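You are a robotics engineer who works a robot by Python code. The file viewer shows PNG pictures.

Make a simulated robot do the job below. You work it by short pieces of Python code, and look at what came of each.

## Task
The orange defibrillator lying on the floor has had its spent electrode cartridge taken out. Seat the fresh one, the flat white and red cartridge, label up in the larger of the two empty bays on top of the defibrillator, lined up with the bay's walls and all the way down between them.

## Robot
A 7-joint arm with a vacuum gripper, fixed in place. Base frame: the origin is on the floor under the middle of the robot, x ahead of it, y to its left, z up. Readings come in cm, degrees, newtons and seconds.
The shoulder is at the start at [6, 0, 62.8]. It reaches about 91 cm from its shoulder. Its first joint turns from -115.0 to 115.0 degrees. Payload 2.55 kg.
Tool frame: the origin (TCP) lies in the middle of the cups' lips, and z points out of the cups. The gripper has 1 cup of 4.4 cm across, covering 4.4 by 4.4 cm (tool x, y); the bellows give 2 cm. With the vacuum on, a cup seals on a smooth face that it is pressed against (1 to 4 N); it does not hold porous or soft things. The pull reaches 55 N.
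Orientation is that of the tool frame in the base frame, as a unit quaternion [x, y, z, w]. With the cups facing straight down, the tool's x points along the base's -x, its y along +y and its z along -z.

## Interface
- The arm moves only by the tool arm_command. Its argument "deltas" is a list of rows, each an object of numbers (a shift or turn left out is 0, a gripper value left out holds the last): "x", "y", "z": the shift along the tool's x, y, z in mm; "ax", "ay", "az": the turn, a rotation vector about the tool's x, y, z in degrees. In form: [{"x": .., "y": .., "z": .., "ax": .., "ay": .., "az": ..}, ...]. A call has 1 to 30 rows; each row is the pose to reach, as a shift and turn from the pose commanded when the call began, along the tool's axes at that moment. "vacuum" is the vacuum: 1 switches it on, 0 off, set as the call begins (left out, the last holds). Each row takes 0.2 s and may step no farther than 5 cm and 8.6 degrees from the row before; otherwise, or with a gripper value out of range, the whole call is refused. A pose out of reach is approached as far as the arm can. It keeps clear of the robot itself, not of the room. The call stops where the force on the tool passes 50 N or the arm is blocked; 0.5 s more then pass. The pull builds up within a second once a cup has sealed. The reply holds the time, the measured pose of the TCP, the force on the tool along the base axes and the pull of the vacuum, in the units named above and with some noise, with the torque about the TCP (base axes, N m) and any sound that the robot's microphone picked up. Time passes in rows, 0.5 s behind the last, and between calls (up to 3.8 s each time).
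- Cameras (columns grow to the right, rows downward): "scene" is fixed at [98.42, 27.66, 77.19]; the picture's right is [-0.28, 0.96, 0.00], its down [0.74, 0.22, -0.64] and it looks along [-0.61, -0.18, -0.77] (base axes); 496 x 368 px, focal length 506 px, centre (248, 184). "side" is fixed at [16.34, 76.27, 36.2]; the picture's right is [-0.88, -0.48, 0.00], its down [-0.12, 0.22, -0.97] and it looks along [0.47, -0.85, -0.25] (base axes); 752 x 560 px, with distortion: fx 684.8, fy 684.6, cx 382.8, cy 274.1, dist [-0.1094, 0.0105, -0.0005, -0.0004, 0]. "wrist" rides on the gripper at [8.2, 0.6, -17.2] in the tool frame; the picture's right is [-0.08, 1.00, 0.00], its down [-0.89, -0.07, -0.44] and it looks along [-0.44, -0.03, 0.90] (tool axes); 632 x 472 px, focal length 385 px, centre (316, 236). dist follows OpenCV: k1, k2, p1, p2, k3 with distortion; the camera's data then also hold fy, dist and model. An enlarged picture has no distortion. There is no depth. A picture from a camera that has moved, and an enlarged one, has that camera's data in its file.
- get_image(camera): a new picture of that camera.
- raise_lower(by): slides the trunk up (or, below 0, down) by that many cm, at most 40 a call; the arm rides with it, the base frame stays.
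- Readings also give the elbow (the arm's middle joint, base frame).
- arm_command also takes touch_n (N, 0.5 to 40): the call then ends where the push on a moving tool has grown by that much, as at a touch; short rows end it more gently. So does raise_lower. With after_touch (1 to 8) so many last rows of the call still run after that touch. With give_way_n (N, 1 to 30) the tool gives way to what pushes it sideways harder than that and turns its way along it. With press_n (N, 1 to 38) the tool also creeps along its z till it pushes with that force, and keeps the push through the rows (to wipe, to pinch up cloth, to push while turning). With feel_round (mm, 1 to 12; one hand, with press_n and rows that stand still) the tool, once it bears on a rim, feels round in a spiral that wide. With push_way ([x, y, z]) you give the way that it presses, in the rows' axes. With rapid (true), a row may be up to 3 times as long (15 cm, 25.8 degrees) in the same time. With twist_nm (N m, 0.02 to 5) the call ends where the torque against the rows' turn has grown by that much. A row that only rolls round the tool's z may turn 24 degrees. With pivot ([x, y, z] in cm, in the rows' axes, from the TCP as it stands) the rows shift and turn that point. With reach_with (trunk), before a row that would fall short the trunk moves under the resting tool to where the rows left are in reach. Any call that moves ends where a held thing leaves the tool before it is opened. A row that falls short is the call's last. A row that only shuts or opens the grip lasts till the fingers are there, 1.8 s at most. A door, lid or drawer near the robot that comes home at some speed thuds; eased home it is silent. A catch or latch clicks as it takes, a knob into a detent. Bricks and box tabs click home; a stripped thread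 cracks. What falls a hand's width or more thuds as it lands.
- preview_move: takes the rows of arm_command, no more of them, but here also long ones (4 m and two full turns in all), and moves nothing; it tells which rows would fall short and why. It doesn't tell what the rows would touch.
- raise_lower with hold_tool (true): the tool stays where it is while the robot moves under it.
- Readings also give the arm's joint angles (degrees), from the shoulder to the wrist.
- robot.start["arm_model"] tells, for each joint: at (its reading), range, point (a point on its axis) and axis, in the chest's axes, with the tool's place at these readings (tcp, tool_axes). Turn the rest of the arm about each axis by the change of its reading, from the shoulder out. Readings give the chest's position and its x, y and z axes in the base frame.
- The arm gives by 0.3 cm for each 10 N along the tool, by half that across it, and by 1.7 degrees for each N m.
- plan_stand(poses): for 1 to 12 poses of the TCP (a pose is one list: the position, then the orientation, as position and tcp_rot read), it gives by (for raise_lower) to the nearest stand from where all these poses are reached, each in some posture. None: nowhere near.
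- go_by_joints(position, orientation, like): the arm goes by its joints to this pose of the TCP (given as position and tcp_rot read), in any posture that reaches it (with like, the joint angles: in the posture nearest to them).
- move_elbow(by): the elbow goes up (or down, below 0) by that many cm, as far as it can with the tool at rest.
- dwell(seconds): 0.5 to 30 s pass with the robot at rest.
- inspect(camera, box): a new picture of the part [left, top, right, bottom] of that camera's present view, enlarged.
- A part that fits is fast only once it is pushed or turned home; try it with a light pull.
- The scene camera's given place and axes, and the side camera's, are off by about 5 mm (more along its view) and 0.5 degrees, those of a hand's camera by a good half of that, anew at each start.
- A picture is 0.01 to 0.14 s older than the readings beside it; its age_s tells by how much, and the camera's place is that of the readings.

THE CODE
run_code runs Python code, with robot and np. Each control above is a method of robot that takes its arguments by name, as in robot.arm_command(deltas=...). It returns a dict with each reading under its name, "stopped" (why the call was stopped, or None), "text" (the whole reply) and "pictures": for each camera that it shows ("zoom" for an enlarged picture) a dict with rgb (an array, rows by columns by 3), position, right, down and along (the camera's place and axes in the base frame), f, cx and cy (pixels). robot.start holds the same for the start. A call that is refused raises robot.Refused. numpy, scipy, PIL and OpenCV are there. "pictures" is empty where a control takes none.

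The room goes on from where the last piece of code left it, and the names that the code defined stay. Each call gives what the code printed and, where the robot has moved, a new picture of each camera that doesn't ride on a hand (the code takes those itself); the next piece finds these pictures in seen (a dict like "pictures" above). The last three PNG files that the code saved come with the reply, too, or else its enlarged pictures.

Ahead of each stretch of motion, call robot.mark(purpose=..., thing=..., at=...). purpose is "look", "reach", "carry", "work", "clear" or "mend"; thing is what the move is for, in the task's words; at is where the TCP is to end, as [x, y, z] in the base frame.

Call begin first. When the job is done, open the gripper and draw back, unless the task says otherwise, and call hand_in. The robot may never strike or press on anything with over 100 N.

Request:
begin()

```text
The code runs in /workdir/runs/start0.
time_s: 0.0
position: [42.78, 32.95, 31.02]
tcp_rot: [0.0, 1.0, -0.001, 0.0]
ft_force: [0.5, 0.9, 0.6]
ft_torque: [-0.01, 0.02, 0.02]
pull: 0.0
joint angles: [-41.8, 42.0, 15.7, 80.6, 0.1, 41.7, 41.7]
elbow: [25.26, 17.07, 79.78]
trunk travel left (down, up): [-18.0, 81.0]
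chest position: [0.0, 0.16, 62.7]
chest axes: [[1.0, 0.0004, -0.0008], [-0.0004, 1.0, -0.0024], [0.0008, 0.0024, 1.0]]
at 0 s; pictures: scene, side
```

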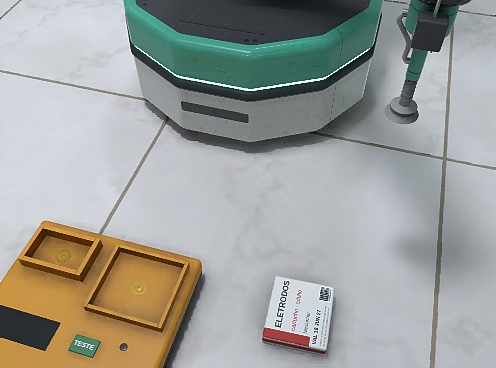

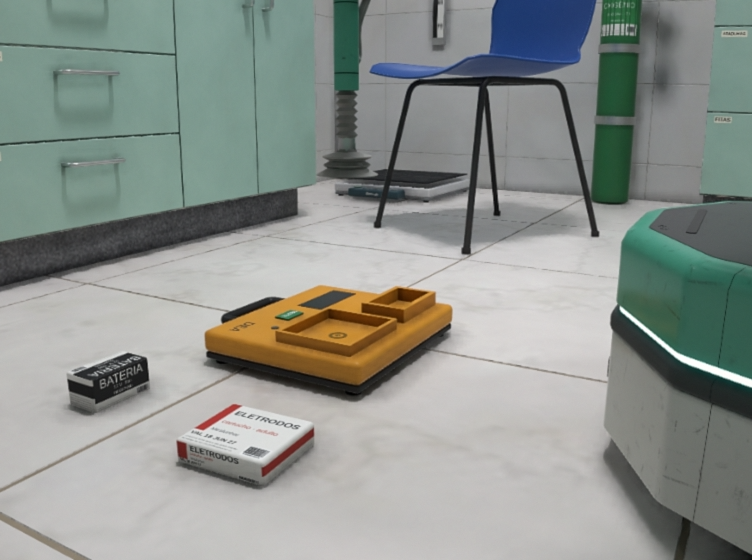

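```python
from PIL import Image
import cv2
print(robot.start.keys())
print(robot.start['arm_model'])
def save(p,name): Image.fromarray(np.asarray(p['rgb']).astype('uint8')).save(name)
def info(p): return {k:(v if k!='rgb' else v.shape) for k,v in p.items()}
for k,p in robot.start['pictures'].items(): print(k,info(p))
r=robot.inspect(camera='scene',box=[245,265,355,365]); sc_c=r['pictures']['zoom']; print(info(sc_c)); save(sc_c,'sc_c.png')
r=robot.inspect(camera='scene',box=[70,230,210,345]); sc_b=r['pictures']['zoom']; print(info(sc_b)); save(sc_b,'sc_b.png')
r=robot.get_image(camera='wrist'); w0=r['pictures']['wrist']; print(info(w0)); save(w0,'w0.png')
```

```text
dict_keys(['stopped', 'text', 'time_s', 'position', 'tcp_rot', 'ft_force', 'ft_torque', 'pull', 'joint angles', 'elbow', 'trunk travel left (down, up)', 'chest position', 'chest axes', 'pictures', 'arm_model'])
{'at': [-41.83, 41.96, 15.71, 80.55, 0.09, 41.73, 41.75], 'range': [[-112.0, 112.0], [-18.0, 155.0], [-26.0, 95.0], [2.0, 147.0], [-164.0, 164.0], [-115.0, 55.0], [-172.0, 172.0]], 'point': [[5.96, -0.13, -9.97], [5.95, -0.15, 0.03], [13.75, 6.81, 11.72], [25.05, 16.92, 17.12], [32.06, 23.21, 11.97], [42.75, 32.8, -4.03], [42.76, 32.83, -11.03]], 'axis': [[0.0008, 0.0024, -1.0], [-0.667, 0.7451, 0.0013], [-0.667, 0.7451, 0.0013], [-0.667, 0.7451, 0.0013], [0.497, 0.4462, -0.7442], [-0.6661, 0.7458, 0.0023], [0.0008, 0.0038, -1.0]], 'slides': [False, False, False, False, False, False, False], 'tcp': [42.78, 32.91, -31.33], 'tool_axes': [[-1.0, -0.0004, -0.0008], [-0.0004, 1.0, 0.0038], [0.0008, 0.0038, -1.0]]}
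scene {'position': array([98.42, 27.66, 77.19]), 'right': array([-0.2835,  0.959 ,  0.    ]), 'down': array([ 0.7363,  0.2176, -0.6407]), 'along': array([-0.6145, -0.1816, -0.7678]), 'f': 505.5, 'cx': 248.0, 'cy': 184.0, 'age_s': 0.086, 'rgb': (368, 496, 3)}
wrist {'position': array([34.69, 33.78, 48.37]), 'right': array([ 0.0774,  0.997 , -0.0017]), 'down': array([ 0.8933, -0.0686,  0.4441]), 'along': array([ 0.4427, -0.0359, -0.8959]), 'f': 384.8, 'cx': 316.0, 'cy': 236.0, 'age_s': 0.081, 'rgb': (472, 632, 3)}
side {'position': array([16.34, 76.27, 36.2 ]), 'right': array([-0.8773, -0.4799,  0.    ]), 'down': array([-0.1181,  0.2159, -0.9692]), 'along': array([ 0.4651, -0.8503, -0.2461]), 'f': 684.8, 'cx': 382.8, 'cy': 274.1, 'fy': 684.6, 'dist': array([-0.1094,  0.0105, -0.0005, -0.0004,  0.    ]), 'model': 'radial', 'age_s': 0.075, 'rgb': (560, 752, 3)}
{'position': array([98.42, 27.66, 77.19]), 'right': array([-0.2835,  0.959 ,  0.    ]), 'down': array([ 0.7363,  0.2176, -0.6407]), 'along': array([-0.6145, -0.1816, -0.7678]), 'f': 1860.4, 'cx': 56.6, 'cy': -298.1, 'age_s': 0.086, 'rgb': (368, 496, 3)}
{'position': array([98.42, 27.66, 77.19]), 'right': array([-0.2835,  0.959 ,  0.    ]), 'down': array([ 0.7363,  0.2176, -0.6407]), 'along': array([-0.6145, -0.1816, -0.7678]), 'f': 1617.7, 'cx': 593.6, 'cy': -147.2, 'age_s': 0.086, 'rgb': (368, 496, 3)}
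{'position': array([34.69, 33.78, 48.37]), 'right': array([ 0.0774,  0.997 , -0.0017]), 'down': array([ 0.8933, -0.0686,  0.4441]), 'along': array([ 0.4427, -0.0359, -0.8959]), 'f': 384.8, 'cx': 316.0, 'cy': 236.0, 'age_s': 0.081, 'rgb': (472, 632, 3)}
at 0 s; pictures: sc_c.png, sc_b.png, w0.png
```

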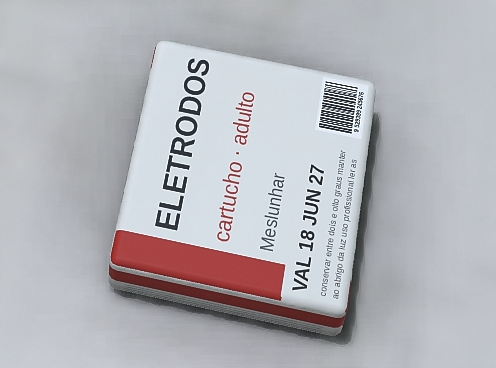

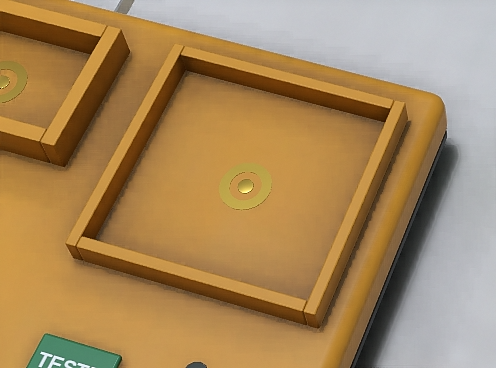

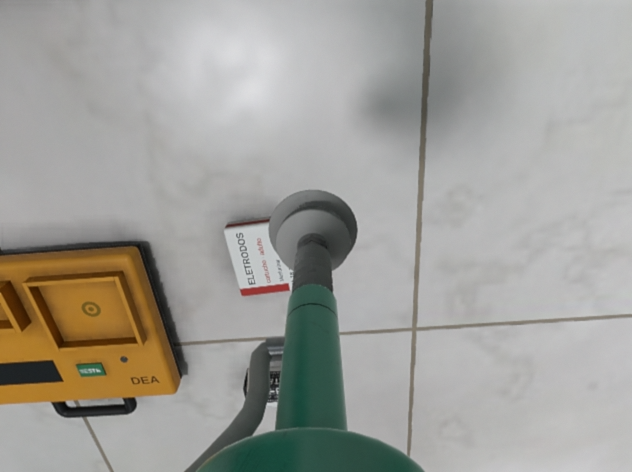

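```python
r=robot.inspect(camera='side',box=[165,385,325,505]); si_c=r['pictures']['zoom']; print(info(si_c)); save(si_c,'si_c.png')
r=robot.inspect(camera='side',box=[265,285,410,375]); si_b=r['pictures']['zoom']; print(info(si_b)); save(si_b,'si_b.png')
r=robot.inspect(camera='wrist',box=[10,255,160,365]); w_b=r['pictures']['zoom']; print(info(w_b)); save(w_b,'w_b.png')
```

```text
{'position': array([16.34, 76.27, 36.2 ]), 'right': array([-0.8773, -0.4799,  0.    ]), 'down': array([-0.1181,  0.2159, -0.9692]), 'along': array([ 0.4651, -0.8503, -0.2461]), 'f': 3061.8, 'cx': 1004.3, 'cy': -498.0, 'age_s': 0.075, 'rgb': (561, 752, 3)}
{'position': array([16.34, 76.27, 36.2 ]), 'right': array([-0.8773, -0.4799,  0.    ]), 'down': array([-0.1181,  0.2159, -0.9692]), 'along': array([ 0.4651, -0.8503, -0.2461]), 'f': 3533.6, 'cx': 611.1, 'cy': -9.7, 'age_s': 0.075, 'rgb': (561, 752, 3)}
{'position': array([34.69, 33.78, 48.37]), 'right': array([ 0.0774,  0.997 , -0.0017]), 'down': array([ 0.8933, -0.0686,  0.4441]), 'along': array([ 0.4427, -0.0359, -0.8959]), 'f': 1621.5, 'cx': 1289.3, 'cy': -75.8, 'age_s': 0.081, 'rgb': (472, 632, 3)}
at 0 s; pictures: si_c.png, si_b.png, w_b.png
```

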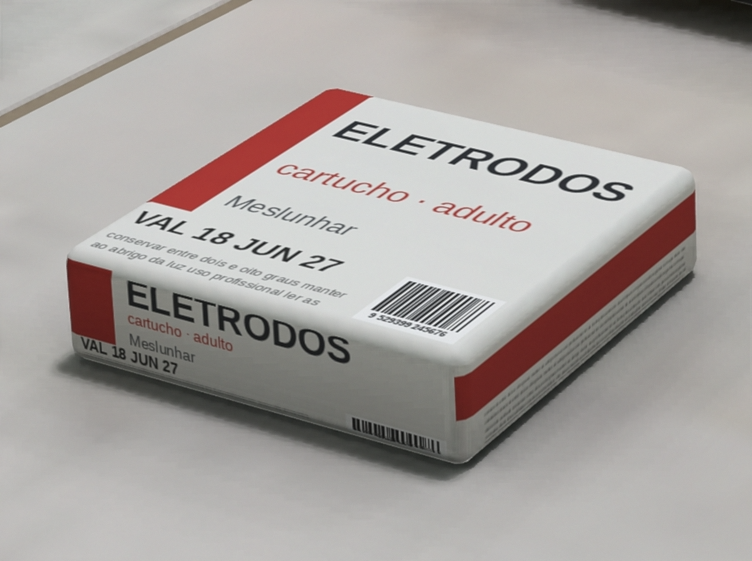

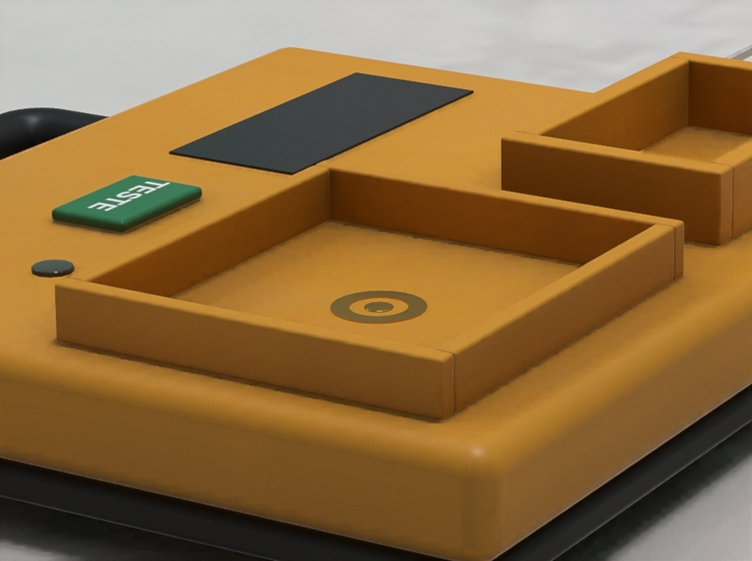

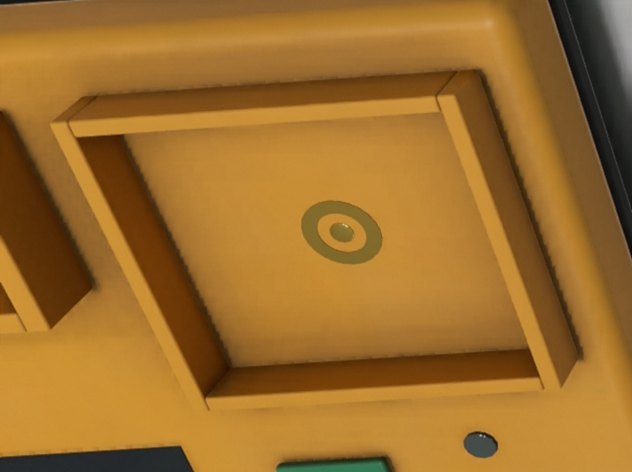

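```python
def ray(p,uv):
    d=np.array(p['along'])+np.array(p['right'])*(uv[0]-p['cx'])/p['f']+np.array(p['down'])*(uv[1]-p['cy'])/p['f']
    return np.array(p['position'],float),d/np.linalg.norm(d)
def onz(p,uv,z):
    o,d=ray(p,uv); return o+d*(z-o[2])/d[2]
def proj(p,X):
    v=np.asarray(X,float)-p['position']
    M=np.linalg.inv(np.array([p['right'],p['down'],p['along']]).T)
    c=v@M.T
    return np.stack([p['cx']+p['f']*c[...,0]/c[...,2],p['cy']+p['f']*c[...,1]/c[...,2]],-1)
def tri(obs):
    A=np.zeros((3,3));b=np.zeros(3)
    for p,uv in obs:
        o,d=ray(p,uv);M=np.eye(3)-np.outer(d,d);A+=M;b+=M@o
    X=np.linalg.solve(A,b)
    return X,[round(float(np.linalg.norm(np.cross(X-ray(p,uv)[0],ray(p,uv)[1]))),2) for p,uv in obs]
np.set_printoptions(precision=2,suppress=True)
bay={'Ai':[(sc_b,(181,56)),(si_b,(657,224)),(w_b,(75,137))],
'Bi':[(sc_b,(390,109)),(si_b,(436,350)),(w_b,(441,111))],
'Ci':[(sc_b,(306,302)),(si_b,(86,282)),(w_b,(539,376))],
'Di':[(sc_b,(81,236)),(si_b,(331,169)),(w_b,(205,397))],
'Ao':[(sc_b,(176,44)),(si_b,(684,223)),(w_b,(51,123))],
'Bo':[(sc_b,(404,102)),(si_b,(443,361)),(w_b,(455,94))],
'Co':[(sc_b,(316,315)),(si_b,(55,285)),(w_b,(561,388))],
'ctr':[(sc_b,(245,187)),(si_b,(379,307)),(w_b,(342,232))]}
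B={}
for k,o in bay.items():
    B[k],e=tri(o); print(k,B[k],e)
for a,b in ['AB','BC','CD','DA']:
    v=B[b+'i']-B[a+'i']; print(a,b,np.linalg.norm(v),np.degrees(np.arctan2(v[1],v[0])))
cart={'red1':[(sc_c,(285,264)),(si_c,(198,211))],'red2':[(sc_c,(281,300)),(si_c,(148,202))],'dot':[(sc_c,(238,158)),(si_c,(422,201))],'bar':[(sc_c,(324,80)),(si_c,(494,302))]}
for k,o in cart.items(): print(k,*tri(o))
for z in (2.4,2.8):
    print(z,[onz(sc_c,uv,z) for uv in [(157,39),(377,79),(345,316),(107,262)]])
    print(z,[onz(si_c,uv,z) for uv in [(700,168),(465,372),(60,255),(332,86)]])
r=robot.inspect(camera='wrist',box=[205,210,325,305]); w_c=r['pictures']['zoom']; save(w_c,'w_c.png')
```

```text
Ai [60.25 -6.32  5.69] [0.37, 0.18, 0.22]
Bi [60.22  5.38  5.72] [0.28, 0.13, 0.16]
Ci [71.04  5.35  5.68] [0.28, 0.14, 0.15]
Di [71.   -6.35  5.68] [0.27, 0.14, 0.14]
Ao [59.67 -6.87  5.67] [0.33, 0.15, 0.21]
Bo [59.66  5.96  5.72] [0.24, 0.13, 0.12]
Co [71.53  6.04  5.75] [0.3, 0.13, 0.18]
ctr [65.65 -0.49  4.12] [0.3, 0.14, 0.17]
A B 11.70086197756751 90.11734271783561
B C 10.819791412020471 -0.1815548539806596
C D 11.699694912235158 -90.20924258932172
D A 10.75302024521922 179.82353218730725
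red1 [64.91 27.63  2.06] [0.22, 0.22]
red2 [66.42 27.77  1.97] [0.26, 0.26]
dot [60.68 24.64  1.98] [0.27, 0.27]
bar [56.04 27.62  2.07] [0.11, 0.11]
2.4 [array([56.42, 20.01,  2.4 ]), array([55.59, 29.97,  2.4 ]), array([66.69, 30.63,  2.4 ]), array([67.24, 20.65,  2.4 ])]
2.4 [array([55.29, 20.37,  2.4 ]), array([54.33, 30.61,  2.4 ]), array([65.64, 30.98,  2.4 ]), array([66.16, 21.08,  2.4 ])]
2.8 [array([56.64, 20.05,  2.8 ]), array([55.82, 29.95,  2.8 ]), array([66.86, 30.61,  2.8 ]), array([67.41, 20.68,  2.8 ])]
2.8 [array([54.83, 21.03,  2.8 ]), array([53.88, 31.15,  2.8 ]), array([65.06, 31.51,  2.8 ]), array([65.57, 21.73,  2.8 ])]
at 0 s; pictures: w_c.png
```

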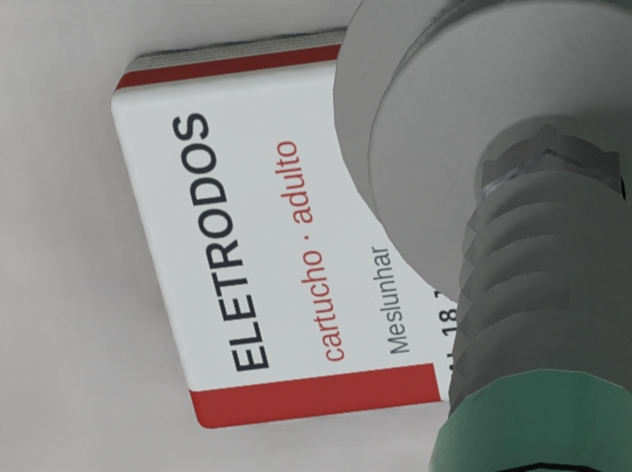

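```python
from scipy.spatial.transform import Rotation as R, Slerp
from scipy.ndimage import map_coordinates
from scipy.optimize import least_squares
R0=R.from_quat([0,1,0,0])
def Q(yaw): return (R.from_euler('z',yaw,degrees=True)*R0)
def ortho(p,z,x0,x1,y0,y1,s=50):
    xs=x0+(np.arange(int((x1-x0)*s))+.5)/s; ys=y0+(np.arange(int((y1-y0)*s))+.5)/s
    X,Y=np.meshgrid(xs,ys,indexing='ij')
    uv=proj(p,np.stack([X,Y,np.full_like(X,z)],-1))-0.5
    return cv2.remap(np.asarray(p['rgb']).astype('uint8'),uv[...,0].astype('f4'),uv[...,1].astype('f4'),cv2.INTER_CUBIC)
Image.fromarray(np.hstack([ortho(p,2.05,53,69,18,33,35) for p in (sc_c,si_c,w_c)])).save('o.png')
poses=[[61,25.3,1.5,*Q(4).as_quat()],[61,25.3,13,*Q(4).as_quat()],[65.6,-0.5,12,*Q(90).as_quat()],[65.6,-0.5,5.5,*Q(90).as_quat()]]
poses=[[float(v) for v in p] for p in poses]
print(robot.plan_stand(poses=poses)['text'])
```

```text
by: None
at 0 s; pictures: scene, side, o.png
```

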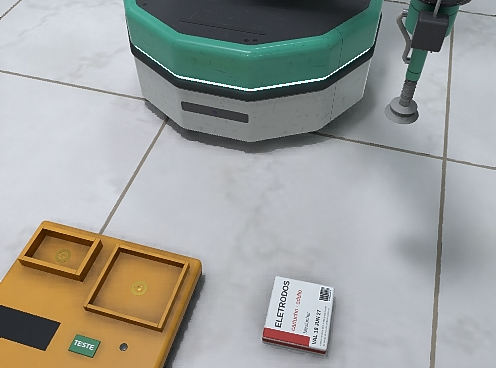

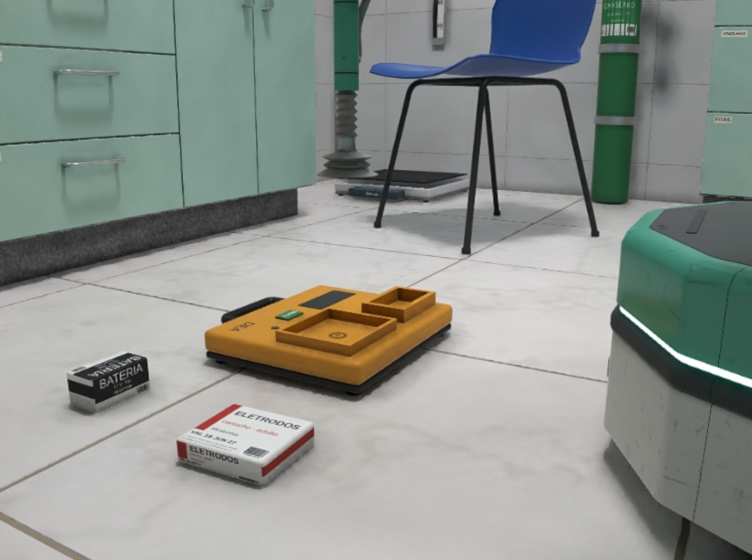

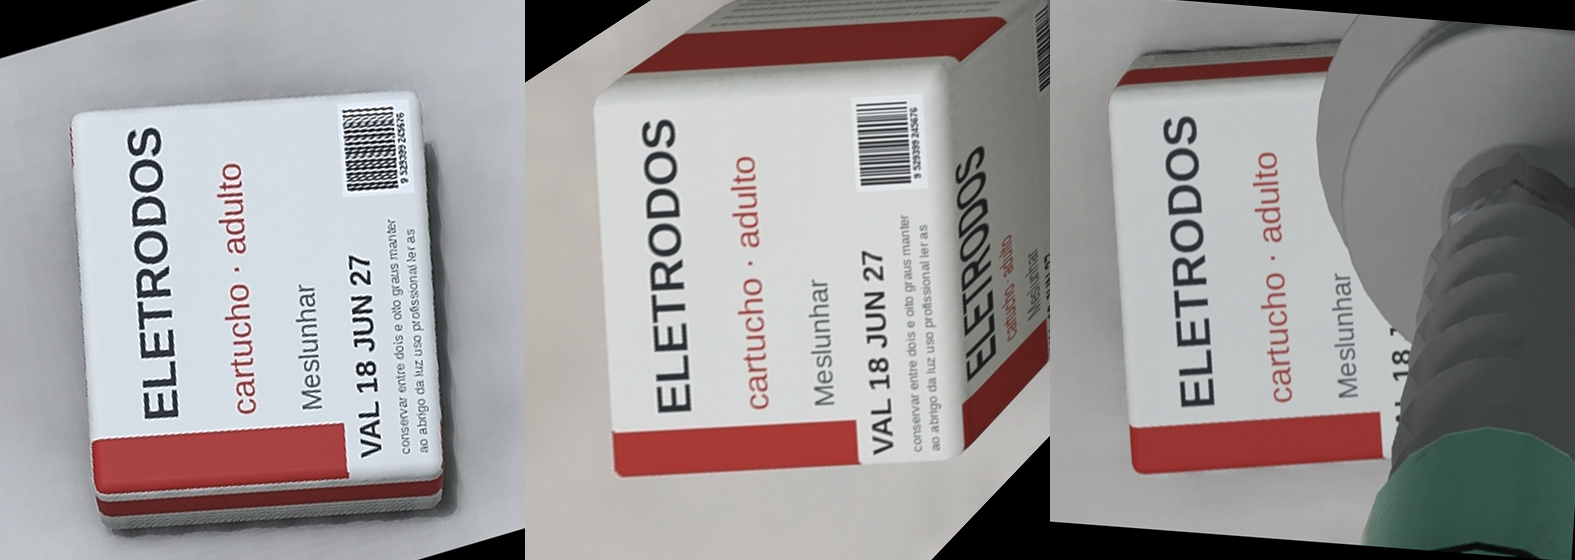

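```python
for p in poses: print(np.array(p),robot.plan_stand(poses=[p])['text'])
cur_p=np.array(robot.start['position'],float); cur_R=R.from_quat(robot.start['tcp_rot'])
def row(p,Rt,p0=None,Rr=None):
    p0=cur_p if p0 is None else p0; Rr=cur_R if Rr is None else Rr
    d=Rr.inv().apply(np.asarray(p,float)-p0)*10; a=(Rr.inv()*Rt).as_rotvec(degrees=True)
    return dict(zip(['x','y','z','ax','ay','az'],[round(float(v),3) for v in [*d,*a]]))
print(robot.preview_move(deltas=[row([61,25.3,13],Q(4)),row([61,25.3,1.5],Q(4)),row([61,25.3,12],Q(4)),row([65.6,-0.5,12],Q(90)),row([65.6,-0.5,5.5],Q(90))])['text'])
```

```text
[61.   25.3   1.5  -0.03  1.    0.    0.  ] by: None
[61.   25.3  13.   -0.03  1.    0.    0.  ] by: None
[65.6  -0.5  12.   -0.71  0.71  0.    0.  ] by: None
[65.6  -0.5   5.5  -0.71  0.71  0.    0.  ] by: None
would fall short: row 1, 2, 3, 4, 5 (row 1: joint 6 at its end (1 is at the shoulder); short by 2.3 cm and 0.0 degrees; the last pose is in reach with the trunk moved by -15.0 cm; with reach_with the robot looks for a place from which the rows are in reach)
at 0 s; pictures: scene, side
```

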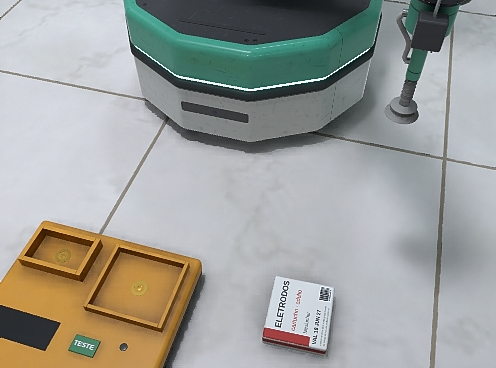

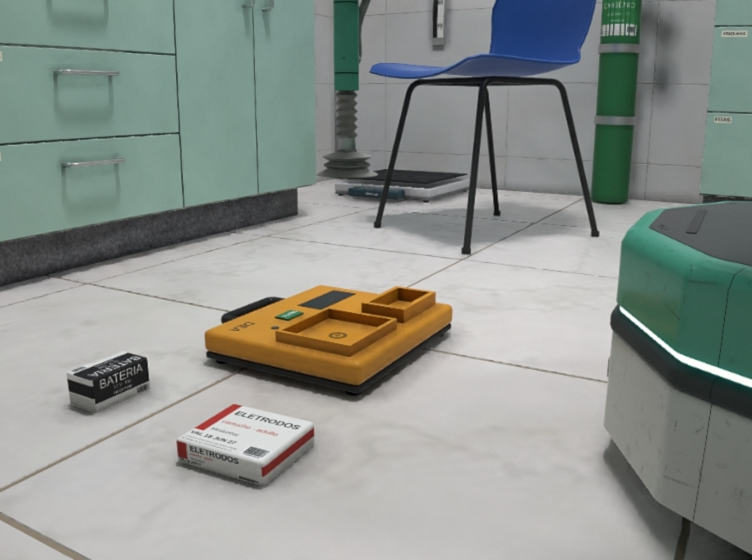

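```python
AM=robot.start['arm_model']
def fk(q,allp=False):
    T=np.eye(4);pts=[]
    for i in range(7):
        pts.append(T[:3,:3]@np.array(AM['point'][i])+T[:3,3])
        ax=np.array(AM['axis'][i]);ax/=np.linalg.norm(ax);pt=np.array(AM['point'][i])
        Ri=R.from_rotvec(ax*np.radians(q[i]-AM['at'][i])).as_matrix()
        Ti=np.eye(4);Ti[:3,:3]=Ri;Ti[:3,3]=pt-Ri@pt;T=T@Ti
    p=T[:3,:3]@np.array(AM['tcp'])+T[:3,3];Rm=T[:3,:3]@np.array(AM['tool_axes']).T
    return (p,Rm,pts) if allp else (p,Rm)
rg=np.array(AM['range'])
def ik(p,Rt,h,q0):
    def f(q):
        pp,Rm=fk(q); return np.r_[pp+[0,0.16,h]-p,(R.from_matrix(Rm)*Rt.inv()).as_rotvec(degrees=True),1e-3*(q-q0)]
    s=least_squares(f,np.clip(q0,rg[:,0]+1,rg[:,1]-1),bounds=(rg[:,0],rg[:,1]));return s.x,np.linalg.norm(s.fun[:3]),np.linalg.norm(s.fun[3:6])
for dh in (0,-10,-15,-18):
    print('dh',dh)
    for p in poses:
        q,e1,e2=ik(np.array(p[:3]),R.from_quat(p[3:]),62.7+dh,np.array(AM['at'])); print(p[:3],q,round(e1,2),round(e2,2))
```

```text
dh 0
[61.0, 25.3, 1.5] [-24.61 119.79 -12.88  19.3   -0.13  51.87  20.69] 4.99 2.02
[61.0, 25.3, 13.0] [-24.63 103.39 -12.87  33.86  -0.13  55.    20.71] 1.19 0.72
[65.6, -0.5, 12.0] [  0.55 105.08 -12.86  32.41  -0.17  55.   -90.45] 0.72 0.42
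[65.6, -0.5, 5.5] [  0.57 116.43 -12.88  20.35  -0.17  55.   -90.47] 2.65 1.15
dh -10
[61.0, 25.3, 1.5] [-24.63 106.06 -12.87  31.07  -0.13  55.    20.71] 1.49 0.85
[61.0, 25.3, 13.0] [-24.65  85.59 -12.86  51.91  -0.13  55.    20.73] 0.6 0.46
[65.6, -0.5, 12.0] [  0.53  84.07  -7.39  48.37  -0.17  55.   -90.42] 0.0 0.0
[65.6, -0.5, 5.5] [  0.54  98.62 -12.8   39.1   -0.17  55.   -90.44] 0.18 0.12
dh -15
[61.0, 25.3, 1.5] [-24.63  97.1  -12.86  40.37  -0.13  55.    20.72] 0.72 0.49
[61.0, 25.3, 13.0] [-24.65  77.16 -12.87  59.95  -0.13  55.    20.74] 1.04 0.86
[65.6, -0.5, 12.0] [  0.52  78.15 -12.84  59.43  -0.17  55.   -90.41] 0.38 0.31
[65.6, -0.5, 5.5] [  0.53  85.34  -4.55  44.26  -0.17  55.   -90.43] 0.0 0.0
dh -18
[61.0, 25.3, 1.5] [-24.64  91.73 -12.86  45.82  -0.13  55.    20.72] 0.56 0.4
[61.0, 25.3, 13.0] [-24.66  72.35 -12.87  64.35  -0.13  55.    20.74] 1.49 1.27
[65.6, -0.5, 12.0] [  0.51  73.21 -12.86  64.01  -0.17  55.   -90.41] 0.81 0.69
[65.6, -0.5, 5.5] [  0.53  84.05 -12.6   53.56  -0.17  55.   -90.42] 0.05 0.04
at 0 s; pictures: none, as the robot has not moved
```

```python
Cc=np.array([60.8,25.3]); Bc=np.array([65.63,-0.48])
def rot2(a): a=np.radians(a); return np.array([[np.cos(a),-np.sin(a)],[np.sin(a),np.cos(a)]])
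for o in ([-1.0,-0.8],[-1.3,-1.1],[-1.6,-1.3],[-2,-1.8]):
    g=Cc+o; b=Bc+rot2(-93.5)@o
    ps=[[*g,1.5,*Q(3.5).as_quat()],[*g,9.5,*Q(3.5).as_quat()],[*b,9.5,*Q(-90).as_quat()],[*b,5.5,*Q(-90).as_quat()]]
    ps=[[float(v) for v in p] for p in ps]
    print(o,np.hypot(g[0]-5.96,g[1]),np.hypot(b[0]-5.96,b[1]),robot.plan_stand(poses=ps)['text'],[robot.plan_stand(poses=[p])['text'] for p in ps])
```

```text
[-1.0, -0.8] 59.152308492568565 58.935267985717246 by: None ['by: None', 'by: None', 'by: None', 'by: None']
[-1.3, -1.1] 58.75518360110876 58.658087298396495 by: None ['by: None', 'by: None', 'by: None', 'by: None']
[-1.6, -1.3] 58.39946575098097 58.48234092278166 by: None ['by: None', 'by: None', 'by: None', 'by: None']
[-2, -1.8] 57.83005792838184 58.018248184586675 by: None ['by: None', 'by: -10.0', 'by: -10.0', 'by: None']
at 0 s; pictures: scene, side
```

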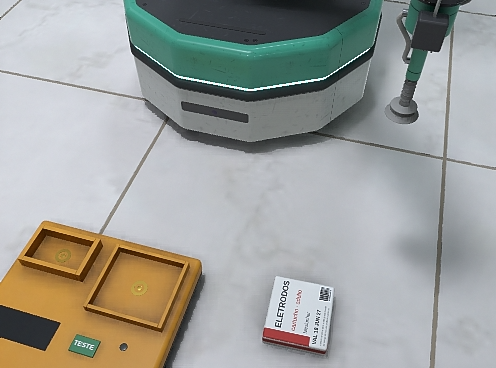

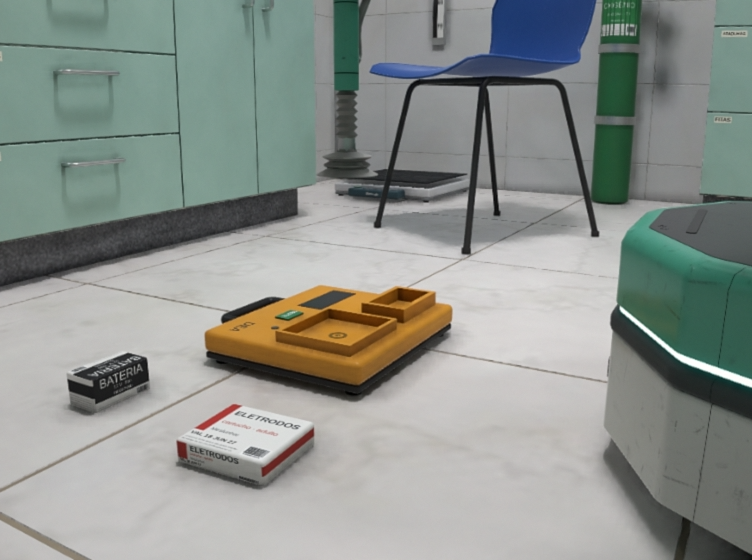

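```python
def show(r):
    print({k:r[k] for k in r if k not in('text','pictures','chest axes','elbow')})
robot.mark(purpose='reach',thing='fresh electrode cartridge',at=[59.4,24.1,2.2])
r=robot.raise_lower(by=-15); show(r)
cur_p=np.array(r['position'],float); cur_R=R.from_quat(r['tcp_rot'])
for o in ([0,0],[-0.7,-0.5],[-1.0,-0.8],[-1.3,-1.1],[-1.6,-1.3]):
    g=Cc+o; b=Bc+rot2(-93.5)@o
    print(o,robot.preview_move(deltas=[row([*g,9.5],Q(3.5)),row([*g,1.2],Q(3.5)),row([*g,9.5],Q(3.5)),row([*b,10],Q(-90)),row([*b,5],Q(-90))])['text'])
w1=robot.get_image(camera='wrist')['pictures']['wrist']; save(w1,'w1.png'); print(info(w1))
```

```text
{'stopped': None, 'time_s': 2.4, 'position': [42.71, 32.99, 16.17], 'tcp_rot': [0.0, 1.0, -0.001, -0.001], 'ft_force': [-0.3, -0.8, -0.6], 'ft_torque': [-0.02, 0.0, -0.01], 'pull': 0.0, 'joint angles': [-41.9, 41.7, 16.1, 80.2, 0.1, 42.1, 41.8], 'trunk travel left (down, up)': [-3.0, 96.0], 'chest position': [0.04, 0.14, 47.71]}
[0, 0] would fall short: row 1, 2, 3, 4 (row 1: joint 6 at its end (1 is at the shoulder); short by 1.2 cm and 0.0 degrees; another posture of the arm reaches the last pose; with reach_with the robot looks for a place from which the rows are in reach)
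[-0.7, -0.5] every row is in reach
[-1.0, -0.8] every row is in reach
[-1.3, -1.1] every row is in reach
[-1.6, -1.3] every row is in reach
{'position': array([34.7 , 33.74, 33.41]), 'right': array([ 0.08,  1.  , -0.  ]), 'down': array([ 0.89, -0.07,  0.44]), 'along': array([ 0.44, -0.04, -0.9 ]), 'f': 384.8, 'cx': 316.0, 'cy': 236.0, 'age_s': 0.078, 'rgb': (472, 632, 3)}
at 2 s; pictures: scene, side, w1.png
```

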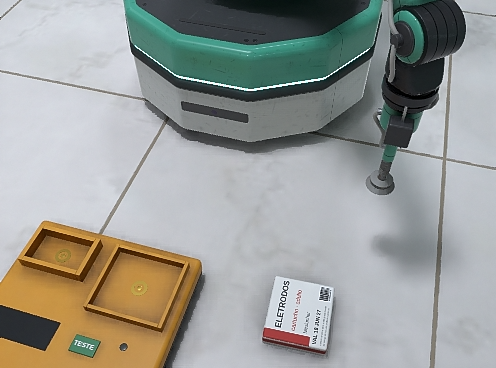

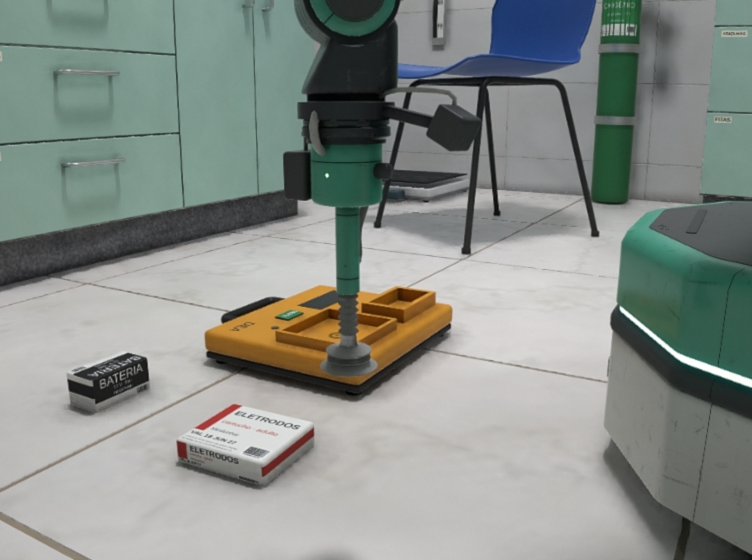

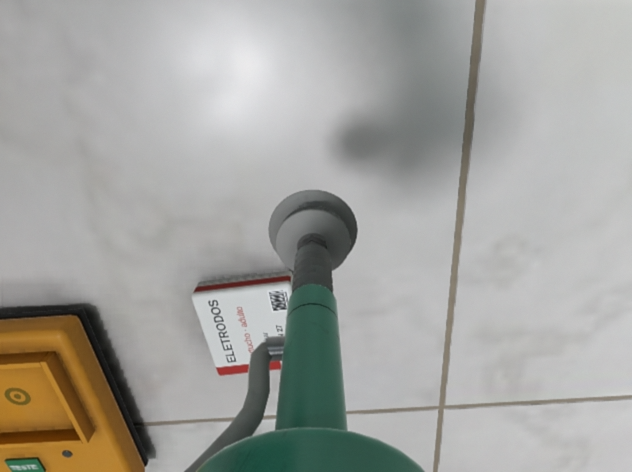

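```python
def zoom(cam,box):
    r=robot.inspect(camera=cam,box=[int(v) for v in box]); p=r['pictures']['zoom']; p['cam']=cam; return p
st1=r
w1_c=zoom('wrist',[170,265,320,380]); w1_b=zoom('wrist',[0,340,150,455])
si_cup1=zoom('side',[290,300,415,395]); sc_cup1=zoom('scene',[340,150,423,212]); w_cup=zoom('wrist',[250,180,380,280])
cmd_p=np.array([42.78,32.95,16.05]); cmd_R=R0
def smooth(n):
    t=np.arange(1,n+1)/n; return t*t*(3-2*t)
def run(path,**kw):
    global cur_p,cur_R,last
    rows=[row(p,Rt) for p,Rt in path]
    r=robot.arm_command(deltas=rows,**kw); last=r
    cur_p=np.array(r['position'],float); cur_R=R.from_quat(r['tcp_rot']); show(r); return r
def line(p,Rt,n):
    sl=Slerp([0,1],R.concatenate([cur_R,Rt]))
    return [(cur_p+(np.asarray(p)-cur_p)*s,sl(s)) for s in smooth(n)]
G=Cc+[-1.25,-1.0]
robot.mark(purpose='reach',thing='fresh electrode cartridge',at=[float(G[0]),float(G[1]),2.2])
st2=run(line([*G,7.0],Q(3.5),9))
w2=robot.get_image(camera='wrist')['pictures']['wrist']; save(w2,'w2.png'); print(info(w2))
```

```text
{'stopped': None, 'time_s': 5.3, 'position': [59.73, 24.36, 7.17], 'tcp_rot': [-0.03, 1.0, 0.001, 0.0], 'ft_force': [0.3, -0.7, 0.1], 'ft_torque': [-0.02, -0.01, -0.01], 'pull': 0.0, 'joint angles': [-24.3, 76.0, 5.5, 44.6, 0.2, 53.7, 20.7], "joints allow a turn about the tool's z of": [150.0, -190.0], 'trunk travel left (down, up)': [-3.0, 96.0], 'chest position': [0.07, 0.12, 47.71]}
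{'position': array([51.61, 24.52, 24.35]), 'right': array([0.02, 1.  , 0.  ]), 'down': array([ 0.9 , -0.02,  0.44]), 'along': array([ 0.44, -0.01, -0.9 ]), 'f': 384.8, 'cx': 316.0, 'cy': 236.0, 'age_s': 0.079, 'rgb': (472, 632, 3)}
at 5 s; pictures: scene, side, w2.png
```

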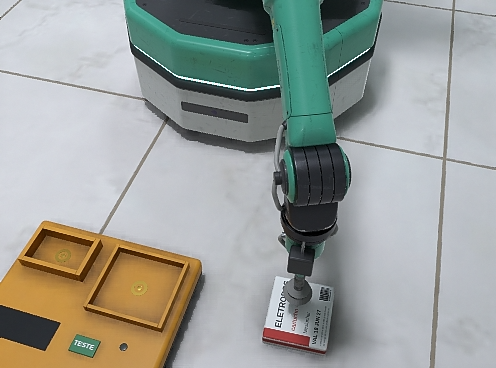

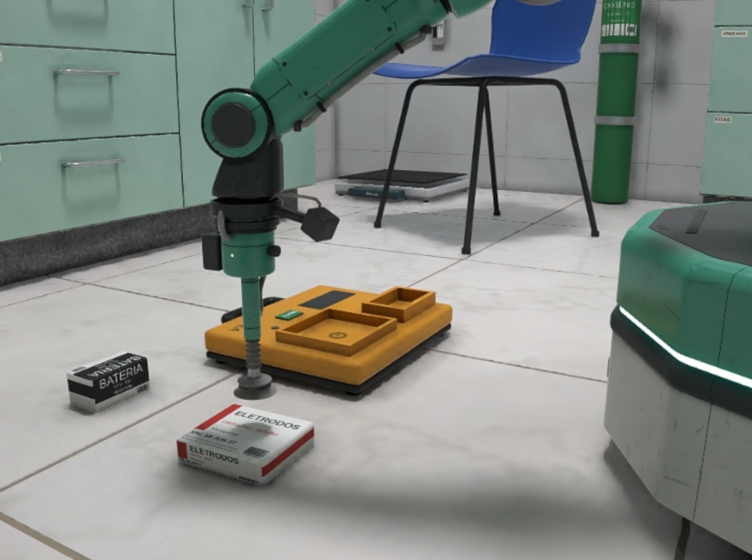

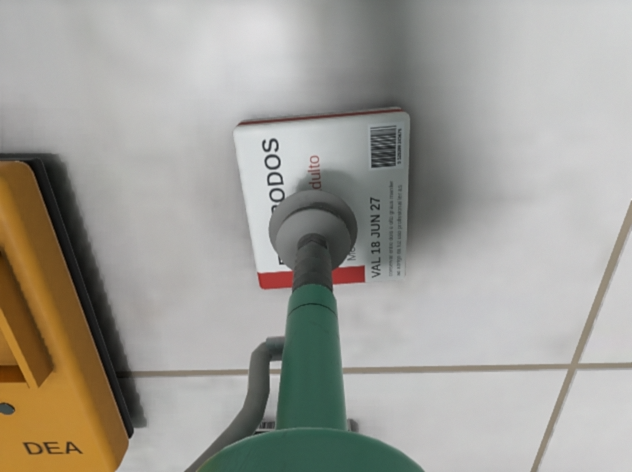

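```python
w2_c=zoom('wrist',[190,95,460,300]); si_cup2=zoom('side',[192,335,317,430]); sc_cup2=zoom('scene',[256,262,339,324])
save(w2_c,'w2_c.png')
Image.fromarray(np.hstack([ortho(p,2.3,53,69,18,33,30) for p in (w_c,w1_c,w2_c)])).save('o.png')
def circ(c,r,Rt=None):
    t=np.linspace(0,2*np.pi,60); return np.asarray(c)+r*np.c_[np.cos(t),np.sin(t),0*t]
def draw(p,polys,col=(255,0,0),im=None):
    im=np.ascontiguousarray(p['rgb']).astype('uint8').copy() if im is None else im
    for P in polys: cv2.polylines(im,[np.round((proj(p,P)-.5)*16).astype('i4')],True,col,1,cv2.LINE_AA,4)
    return im
ims=[draw(si_cup1,[circ(st1['position'],2.2)]),draw(si_cup2,[circ(st2['position'],2.2)]),draw(sc_cup1,[circ(st1['position'],2.2)]),draw(sc_cup2,[circ(st2['position'],2.2)]),draw(w_cup,[circ(st1['position'],2.2)]),draw(w2_c,[circ(st2['position'],2.2)])]
ims=[cv2.resize(i,(600,448)) for i in ims]
Image.fromarray(np.vstack([np.hstack(ims[0::2]),np.hstack(ims[1::2])])).save('cups.png')
for p in (w0,w_b,w_c,w1,w1_c,w1_b,w_cup,w2,w2_c): print(p['position'].tolist(),p['along'].tolist())
```

```text
[34.69, 33.78, 48.37] [0.4427, -0.0359, -0.8959]
[34.69, 33.78, 48.37] [0.4427, -0.0359, -0.8959]
[34.69, 33.78, 48.37] [0.4427, -0.0359, -0.8959]
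[34.7, 33.74, 33.41] [0.442, -0.0364, -0.8963]
[34.7, 33.74, 33.41] [0.442, -0.0364, -0.8963]
[34.7, 33.74, 33.41] [0.442, -0.0364, -0.8963]
[34.7, 33.74, 33.41] [0.442, -0.0364, -0.8963]
[51.61, 24.52, 24.35] [0.4447, -0.0066, -0.8957]
[51.61, 24.52, 24.35] [0.4447, -0.0066, -0.8957]
at 5 s; pictures: w2_c.png, o.png, cups.png
```

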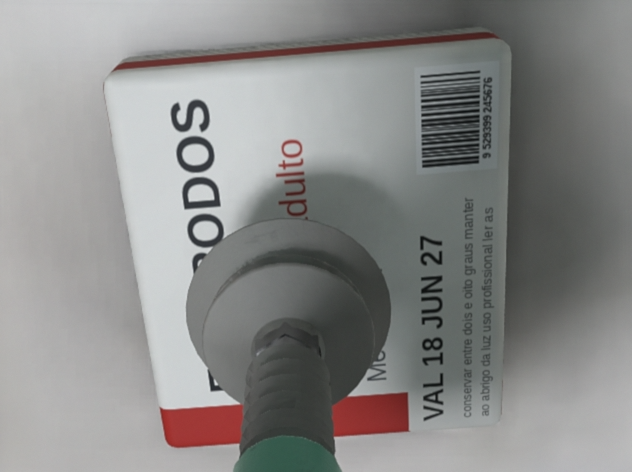

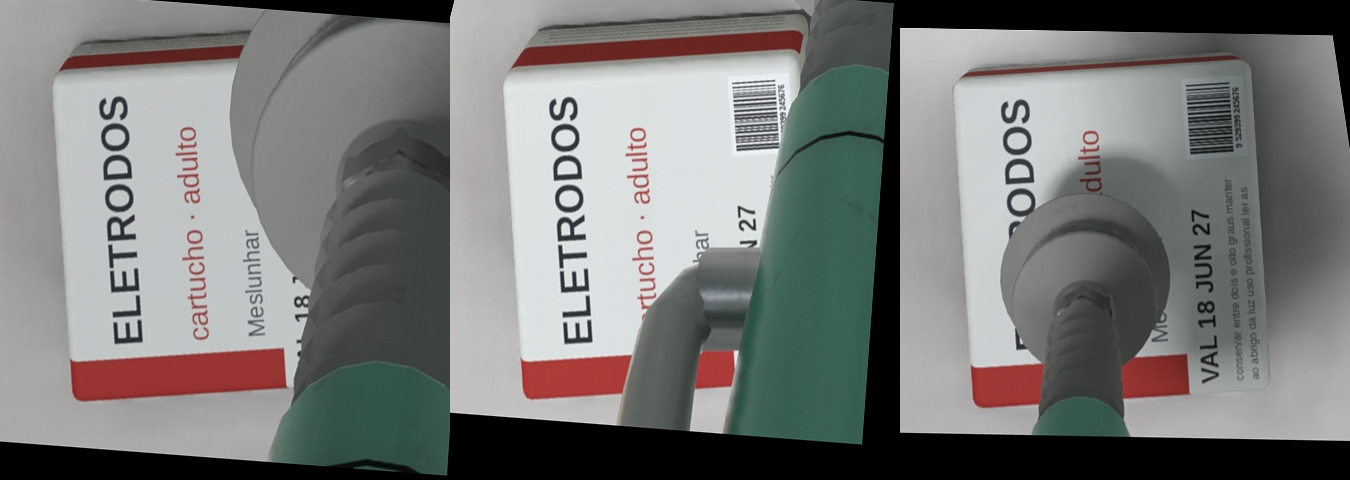

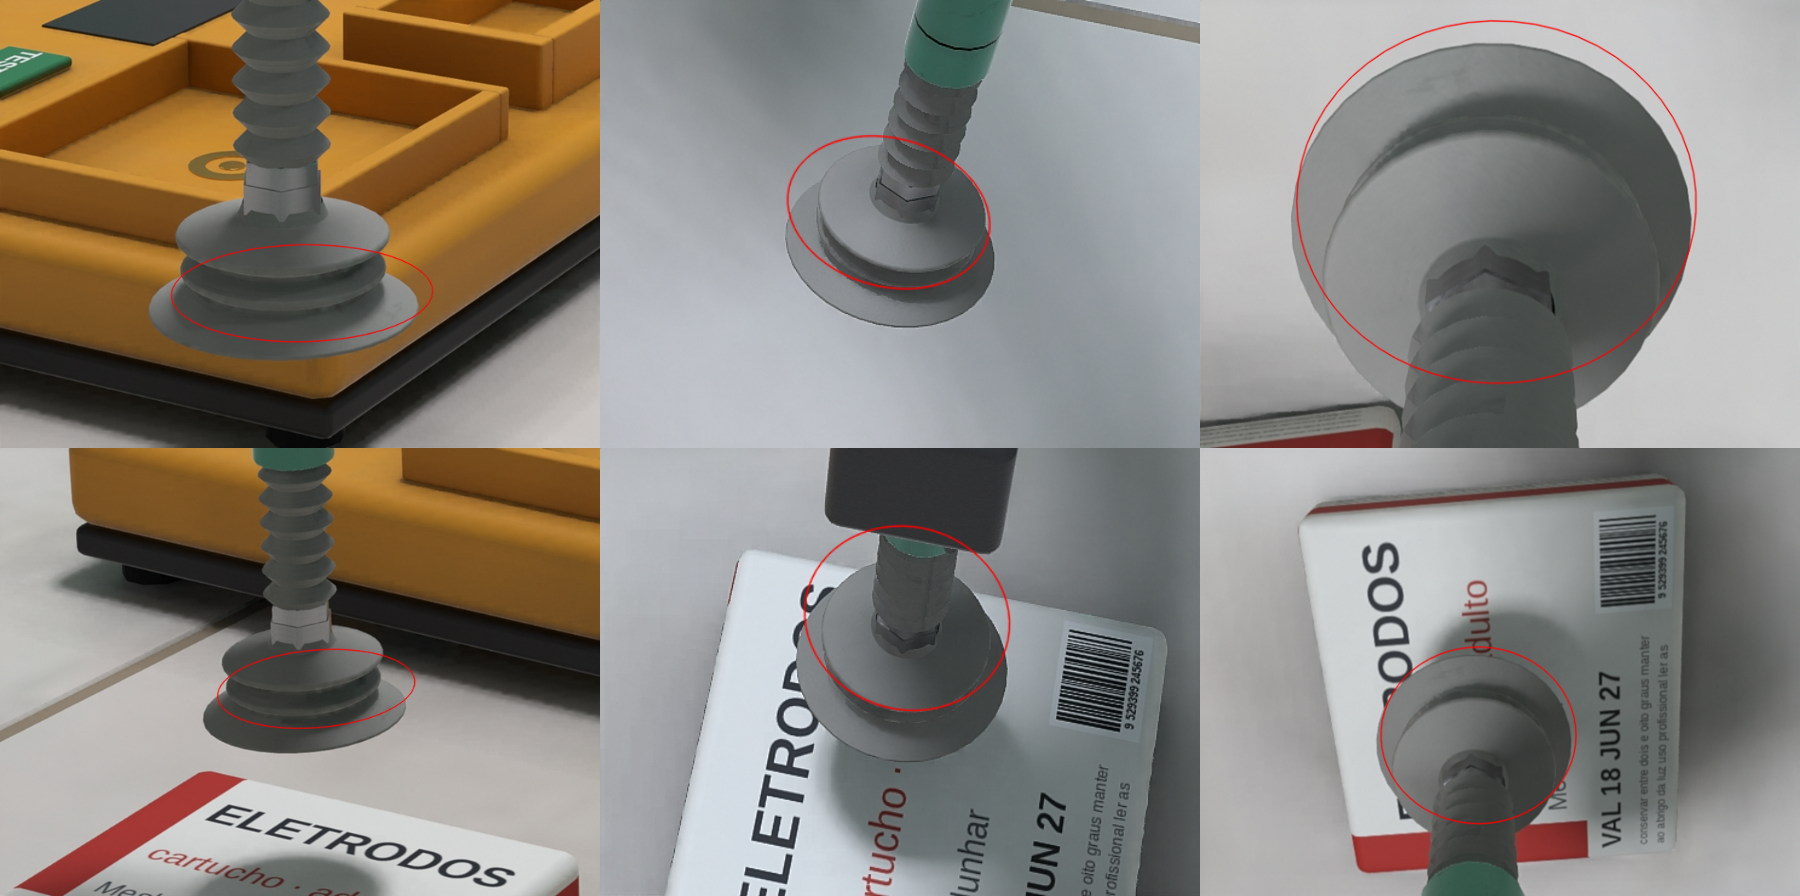

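```python
for p,c in [(sc_c,'scene'),(sc_b,'scene'),(si_c,'side'),(si_b,'side'),(w_b,'wrist'),(w_c,'wrist'),(w0,'wrist'),(w1,'wrist'),(w2,'wrist')]: p['cam']=c
def corr(p,d):
    M=np.array([p['right'],p['down'],p['along']]).T
    U,_,Vt=np.linalg.svd(M); M=U@Vt
    M2=M@R.from_rotvec(d[3:],degrees=True).as_matrix()
    q=dict(p); q['position']=np.array(p['position'])+M@d[:3]; q['right'],q['down'],q['along']=M2.T; return q
# label features by matching in rectified views
S=40; ext=(53,69,18,33)
def gray(i): return cv2.GaussianBlur(cv2.cvtColor(i,cv2.COLOR_RGB2GRAY).astype('f4'),(0,0),1.2)
views=[si_c,sc_c,w_c,w1_c,w2_c]; O=[gray(ortho(p,2.3,*ext,S)) for p in views]
def sub(m,i,j):
    f=lambda a,b,c:(a-c)/(2*(a-2*b+c)); return i+f(m[i-1,j],m[i,j],m[i+1,j]), j+f(m[i,j-1],m[i,j],m[i,j+1])
feat=[(56.6,21.9),(58,22),(60,22.1),(62,22.2),(64,22.3),(57.6,24.4),(59,24.5),(62,24.7),(64,24.8),(61.2,26.6),(64,26.8),(55.8,27.8),(55.8,29.2),(58,27.9),(58,29.3),(60.4,28.2),(62.3,28.3),(64,28.4),(65.3,28.5),(64.8,27.7)]
tracks=[]
for x,y in feat:
    i,j=int((x-53)*S),int((y-18)*S);h=22
    T=O[0][i-h:i+h+1,j-h:j+h+1]; tr=[]
    for p,o,(gi,gj) in zip(views,O,[(0,0),(22,-4),(-2,-10),(-2,-10),(2,-10)]):
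        w=16; ii,jj=i+gi,j+gj
        m=cv2.matchTemplate(o[ii-h-w:ii+h+w+1,jj-h-w:jj+h+w+1],T,cv2.TM_CCOEFF_NORMED)
        a,b=np.unravel_index(m.argmax(),m.shape)
        if m.max()>0.88 and 0<a<2*w and 0<b<2*w:
            a,b=sub(m,a,b); X=[53+(ii+a-w+.5)/S,18+(jj+b-w+.5)/S,2.3]; tr.append((p,proj(p,X)))
    if len(tr)>=3: tracks.append(tr)
print([len(t) for t in tracks]); nl=len(tracks)
names=list(bay); tracks+= [[(p,np.array(uv)+.5) for p,uv in bay[k]] for k in names]
def sc(p,pts): h,w=p['rgb'].shape[:2]; return [((u+.5)*w/600,(v+.5)*h/448) for u,v in pts]
cups=[(si_cup1,st1,sc(si_cup1,[(149,310),(418,307),(284,360)])),(si_cup2,st2,sc(si_cup2,[(203,270),(405,257),(295,305)])),
(sc_cup1,st1,sc(sc_cup1,[(186,236),(394,260),(305,327)])),(sc_cup2,st2,sc(sc_cup2,[(197,214),(407,225),(307,314)])),
(w_cup,st1,sc(w_cup,[(92,224),(491,228),(295,43)])),(w2_c,st2,[(186,312),(391,312),(290,218)])]
CI={'scene':0,'side':1,'wrist':2}
def res(x):
    D=x[:18].reshape(3,6); rad=x[18]; P=x[19:].reshape(-1,3); out=[]; cache={}
    def C(p):
        if id(p) not in cache: cache[id(p)]=corr(p,D[CI[p['cam']]])
        return cache[id(p)]
    for X,tr in zip(P,tracks):
        for p,uv in tr:
            q=C(p); out+=list((proj(q,X)-uv)*np.linalg.norm(X-q['position'])/p['f']/(0.08 if p['cam']=='wrist' else 0.05))
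    for p,st,pts in cups:
        c=np.array(st['position'])
        for uv in pts: out.append((np.linalg.norm(onz(C(p),uv,c[2])-c)-rad)/0.06)
    out+=list((D/np.array([[.5,.5,.8,.5,.5,.5]]*2+[[.3,.3,.4,.3,.3,.3]])).ravel()); out.append((rad-2.2)/.05)
    return np.array(out)
x0=np.r_[np.zeros(18),2.2,np.ravel([tri(t)[0] for t in tracks])]
s=least_squares(res,x0,loss='soft_l1'); D=s.x[:18].reshape(3,6); P=s.x[19:].reshape(-1,3)
print(D,s.x[18],np.sqrt(np.mean(s.fun**2))); print(s.fun[-37:-19]); print(P[:nl,2]); 
for k,X in zip(names,P[nl:]): print(k,X)
K=lambda p: corr(p,D[CI[p['cam']]])
zt=P[:nl,2].mean()
Image.fromarray(np.hstack([ortho(K(p),zt,53,69,18,33,40) for p in (sc_c,si_c,w2_c)])).save('o.png')
```

```text
[5, 5, 5, 4, 4, 5, 4, 4, 3, 3, 3, 4, 4, 4, 3, 4, 3, 3, 3, 4]
[[ 0.69 -0.55  0.51  0.27 -0.36  0.22]
 [ 0.64  0.39  0.51  0.68 -0.4  -0.13]
 [ 0.04 -0.23 -0.51 -0.28  0.1  -0.16]] 2.2364747214489955 0.3862366795507452
[ 0.13  0.15 -0.43 -0.15  0.07  1.65 -0.82  1.04 -0.9   0.49 -0.49  0.6
  0.1   0.7  -1.32  0.95 -0.36 -0.11]
[2.87 2.87 2.88 2.89 2.9  2.86 2.87 2.88 2.89 2.87 2.88 2.83 2.83 2.84
 2.84 2.85 2.87 2.88 2.88 2.89]
Ai [59.85 -5.81  6.78]
Bi [59.78  5.72  6.71]
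Ci [70.49  5.71  6.71]
Di [70.48 -5.81  6.81]
Ao [59.28 -6.36  6.77]
Bo [59.22  6.28  6.7 ]
Co [70.97  6.4   6.77]
ctr [65.17 -0.05  5.21]
at 5 s; pictures: o.png
```

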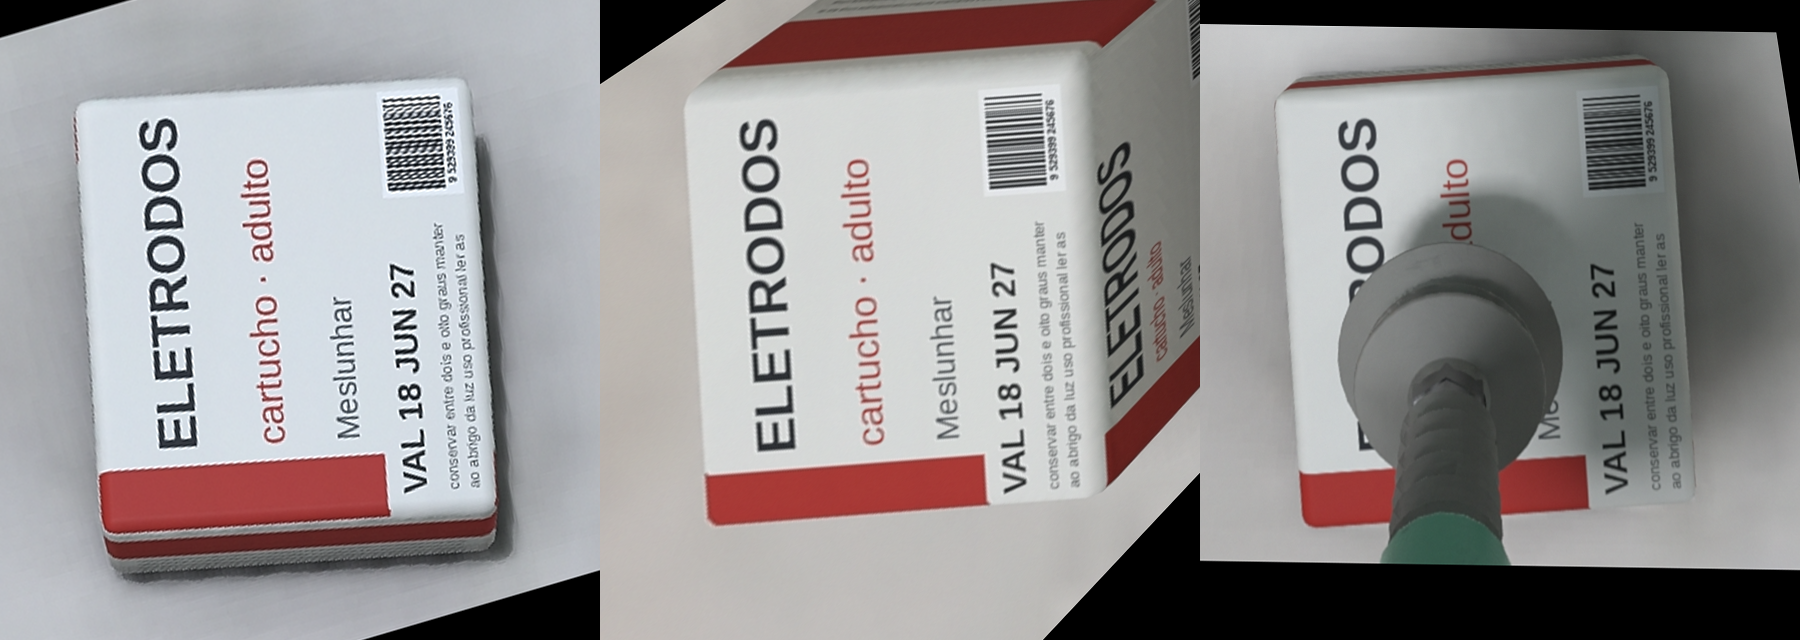

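```python
rows=[{'z':float(z)} for z in [5,10,15,20,25,30,35,39,42,45,47,49,51,53,55]]
print(robot.preview_move(deltas=rows)['text'])
robot.mark(purpose='reach',thing='fresh electrode cartridge',at=[59.7,24.35,2.5])
r=robot.arm_command(deltas=rows,vacuum=1,touch_n=3.5); show(r); st3=r
cur_p=np.array(r['position'],float); cur_R=R.from_quat(r['tcp_rot'])
si3=zoom('side',[165,385,325,505]); save(si3,'si3.png')
```

```text
every row is in reach
{'stopped': "stopped in row 9: the force on the tool changed by as much as was asked; the commanded pose now lies on the row's line, as far along as the tool got", 'time_s': 7.6, 'position': [59.58, 24.46, 3.52], 'tcp_rot': [-0.03, 1.0, 0.0, 0.0], 'ft_force': [0.0, -0.9, 0.0], 'ft_torque': [-0.01, 0.0, -0.02], 'pull': 54.6, 'joint angles': [-24.5, 83.2, 4.2, 39.2, 0.1, 53.5, 20.9], "joints allow a turn about the tool's z of": [150.0, -190.0], 'trunk travel left (down, up)': [-3.0, 96.0], 'chest position': [-0.06, -0.1, 47.65], 'stopped in row 9': "the force on the tool changed by as much as was asked; the commanded pose now lies on the row's line, as far along as the tool got"}
at 8 s; pictures: scene, side, si3.png
```

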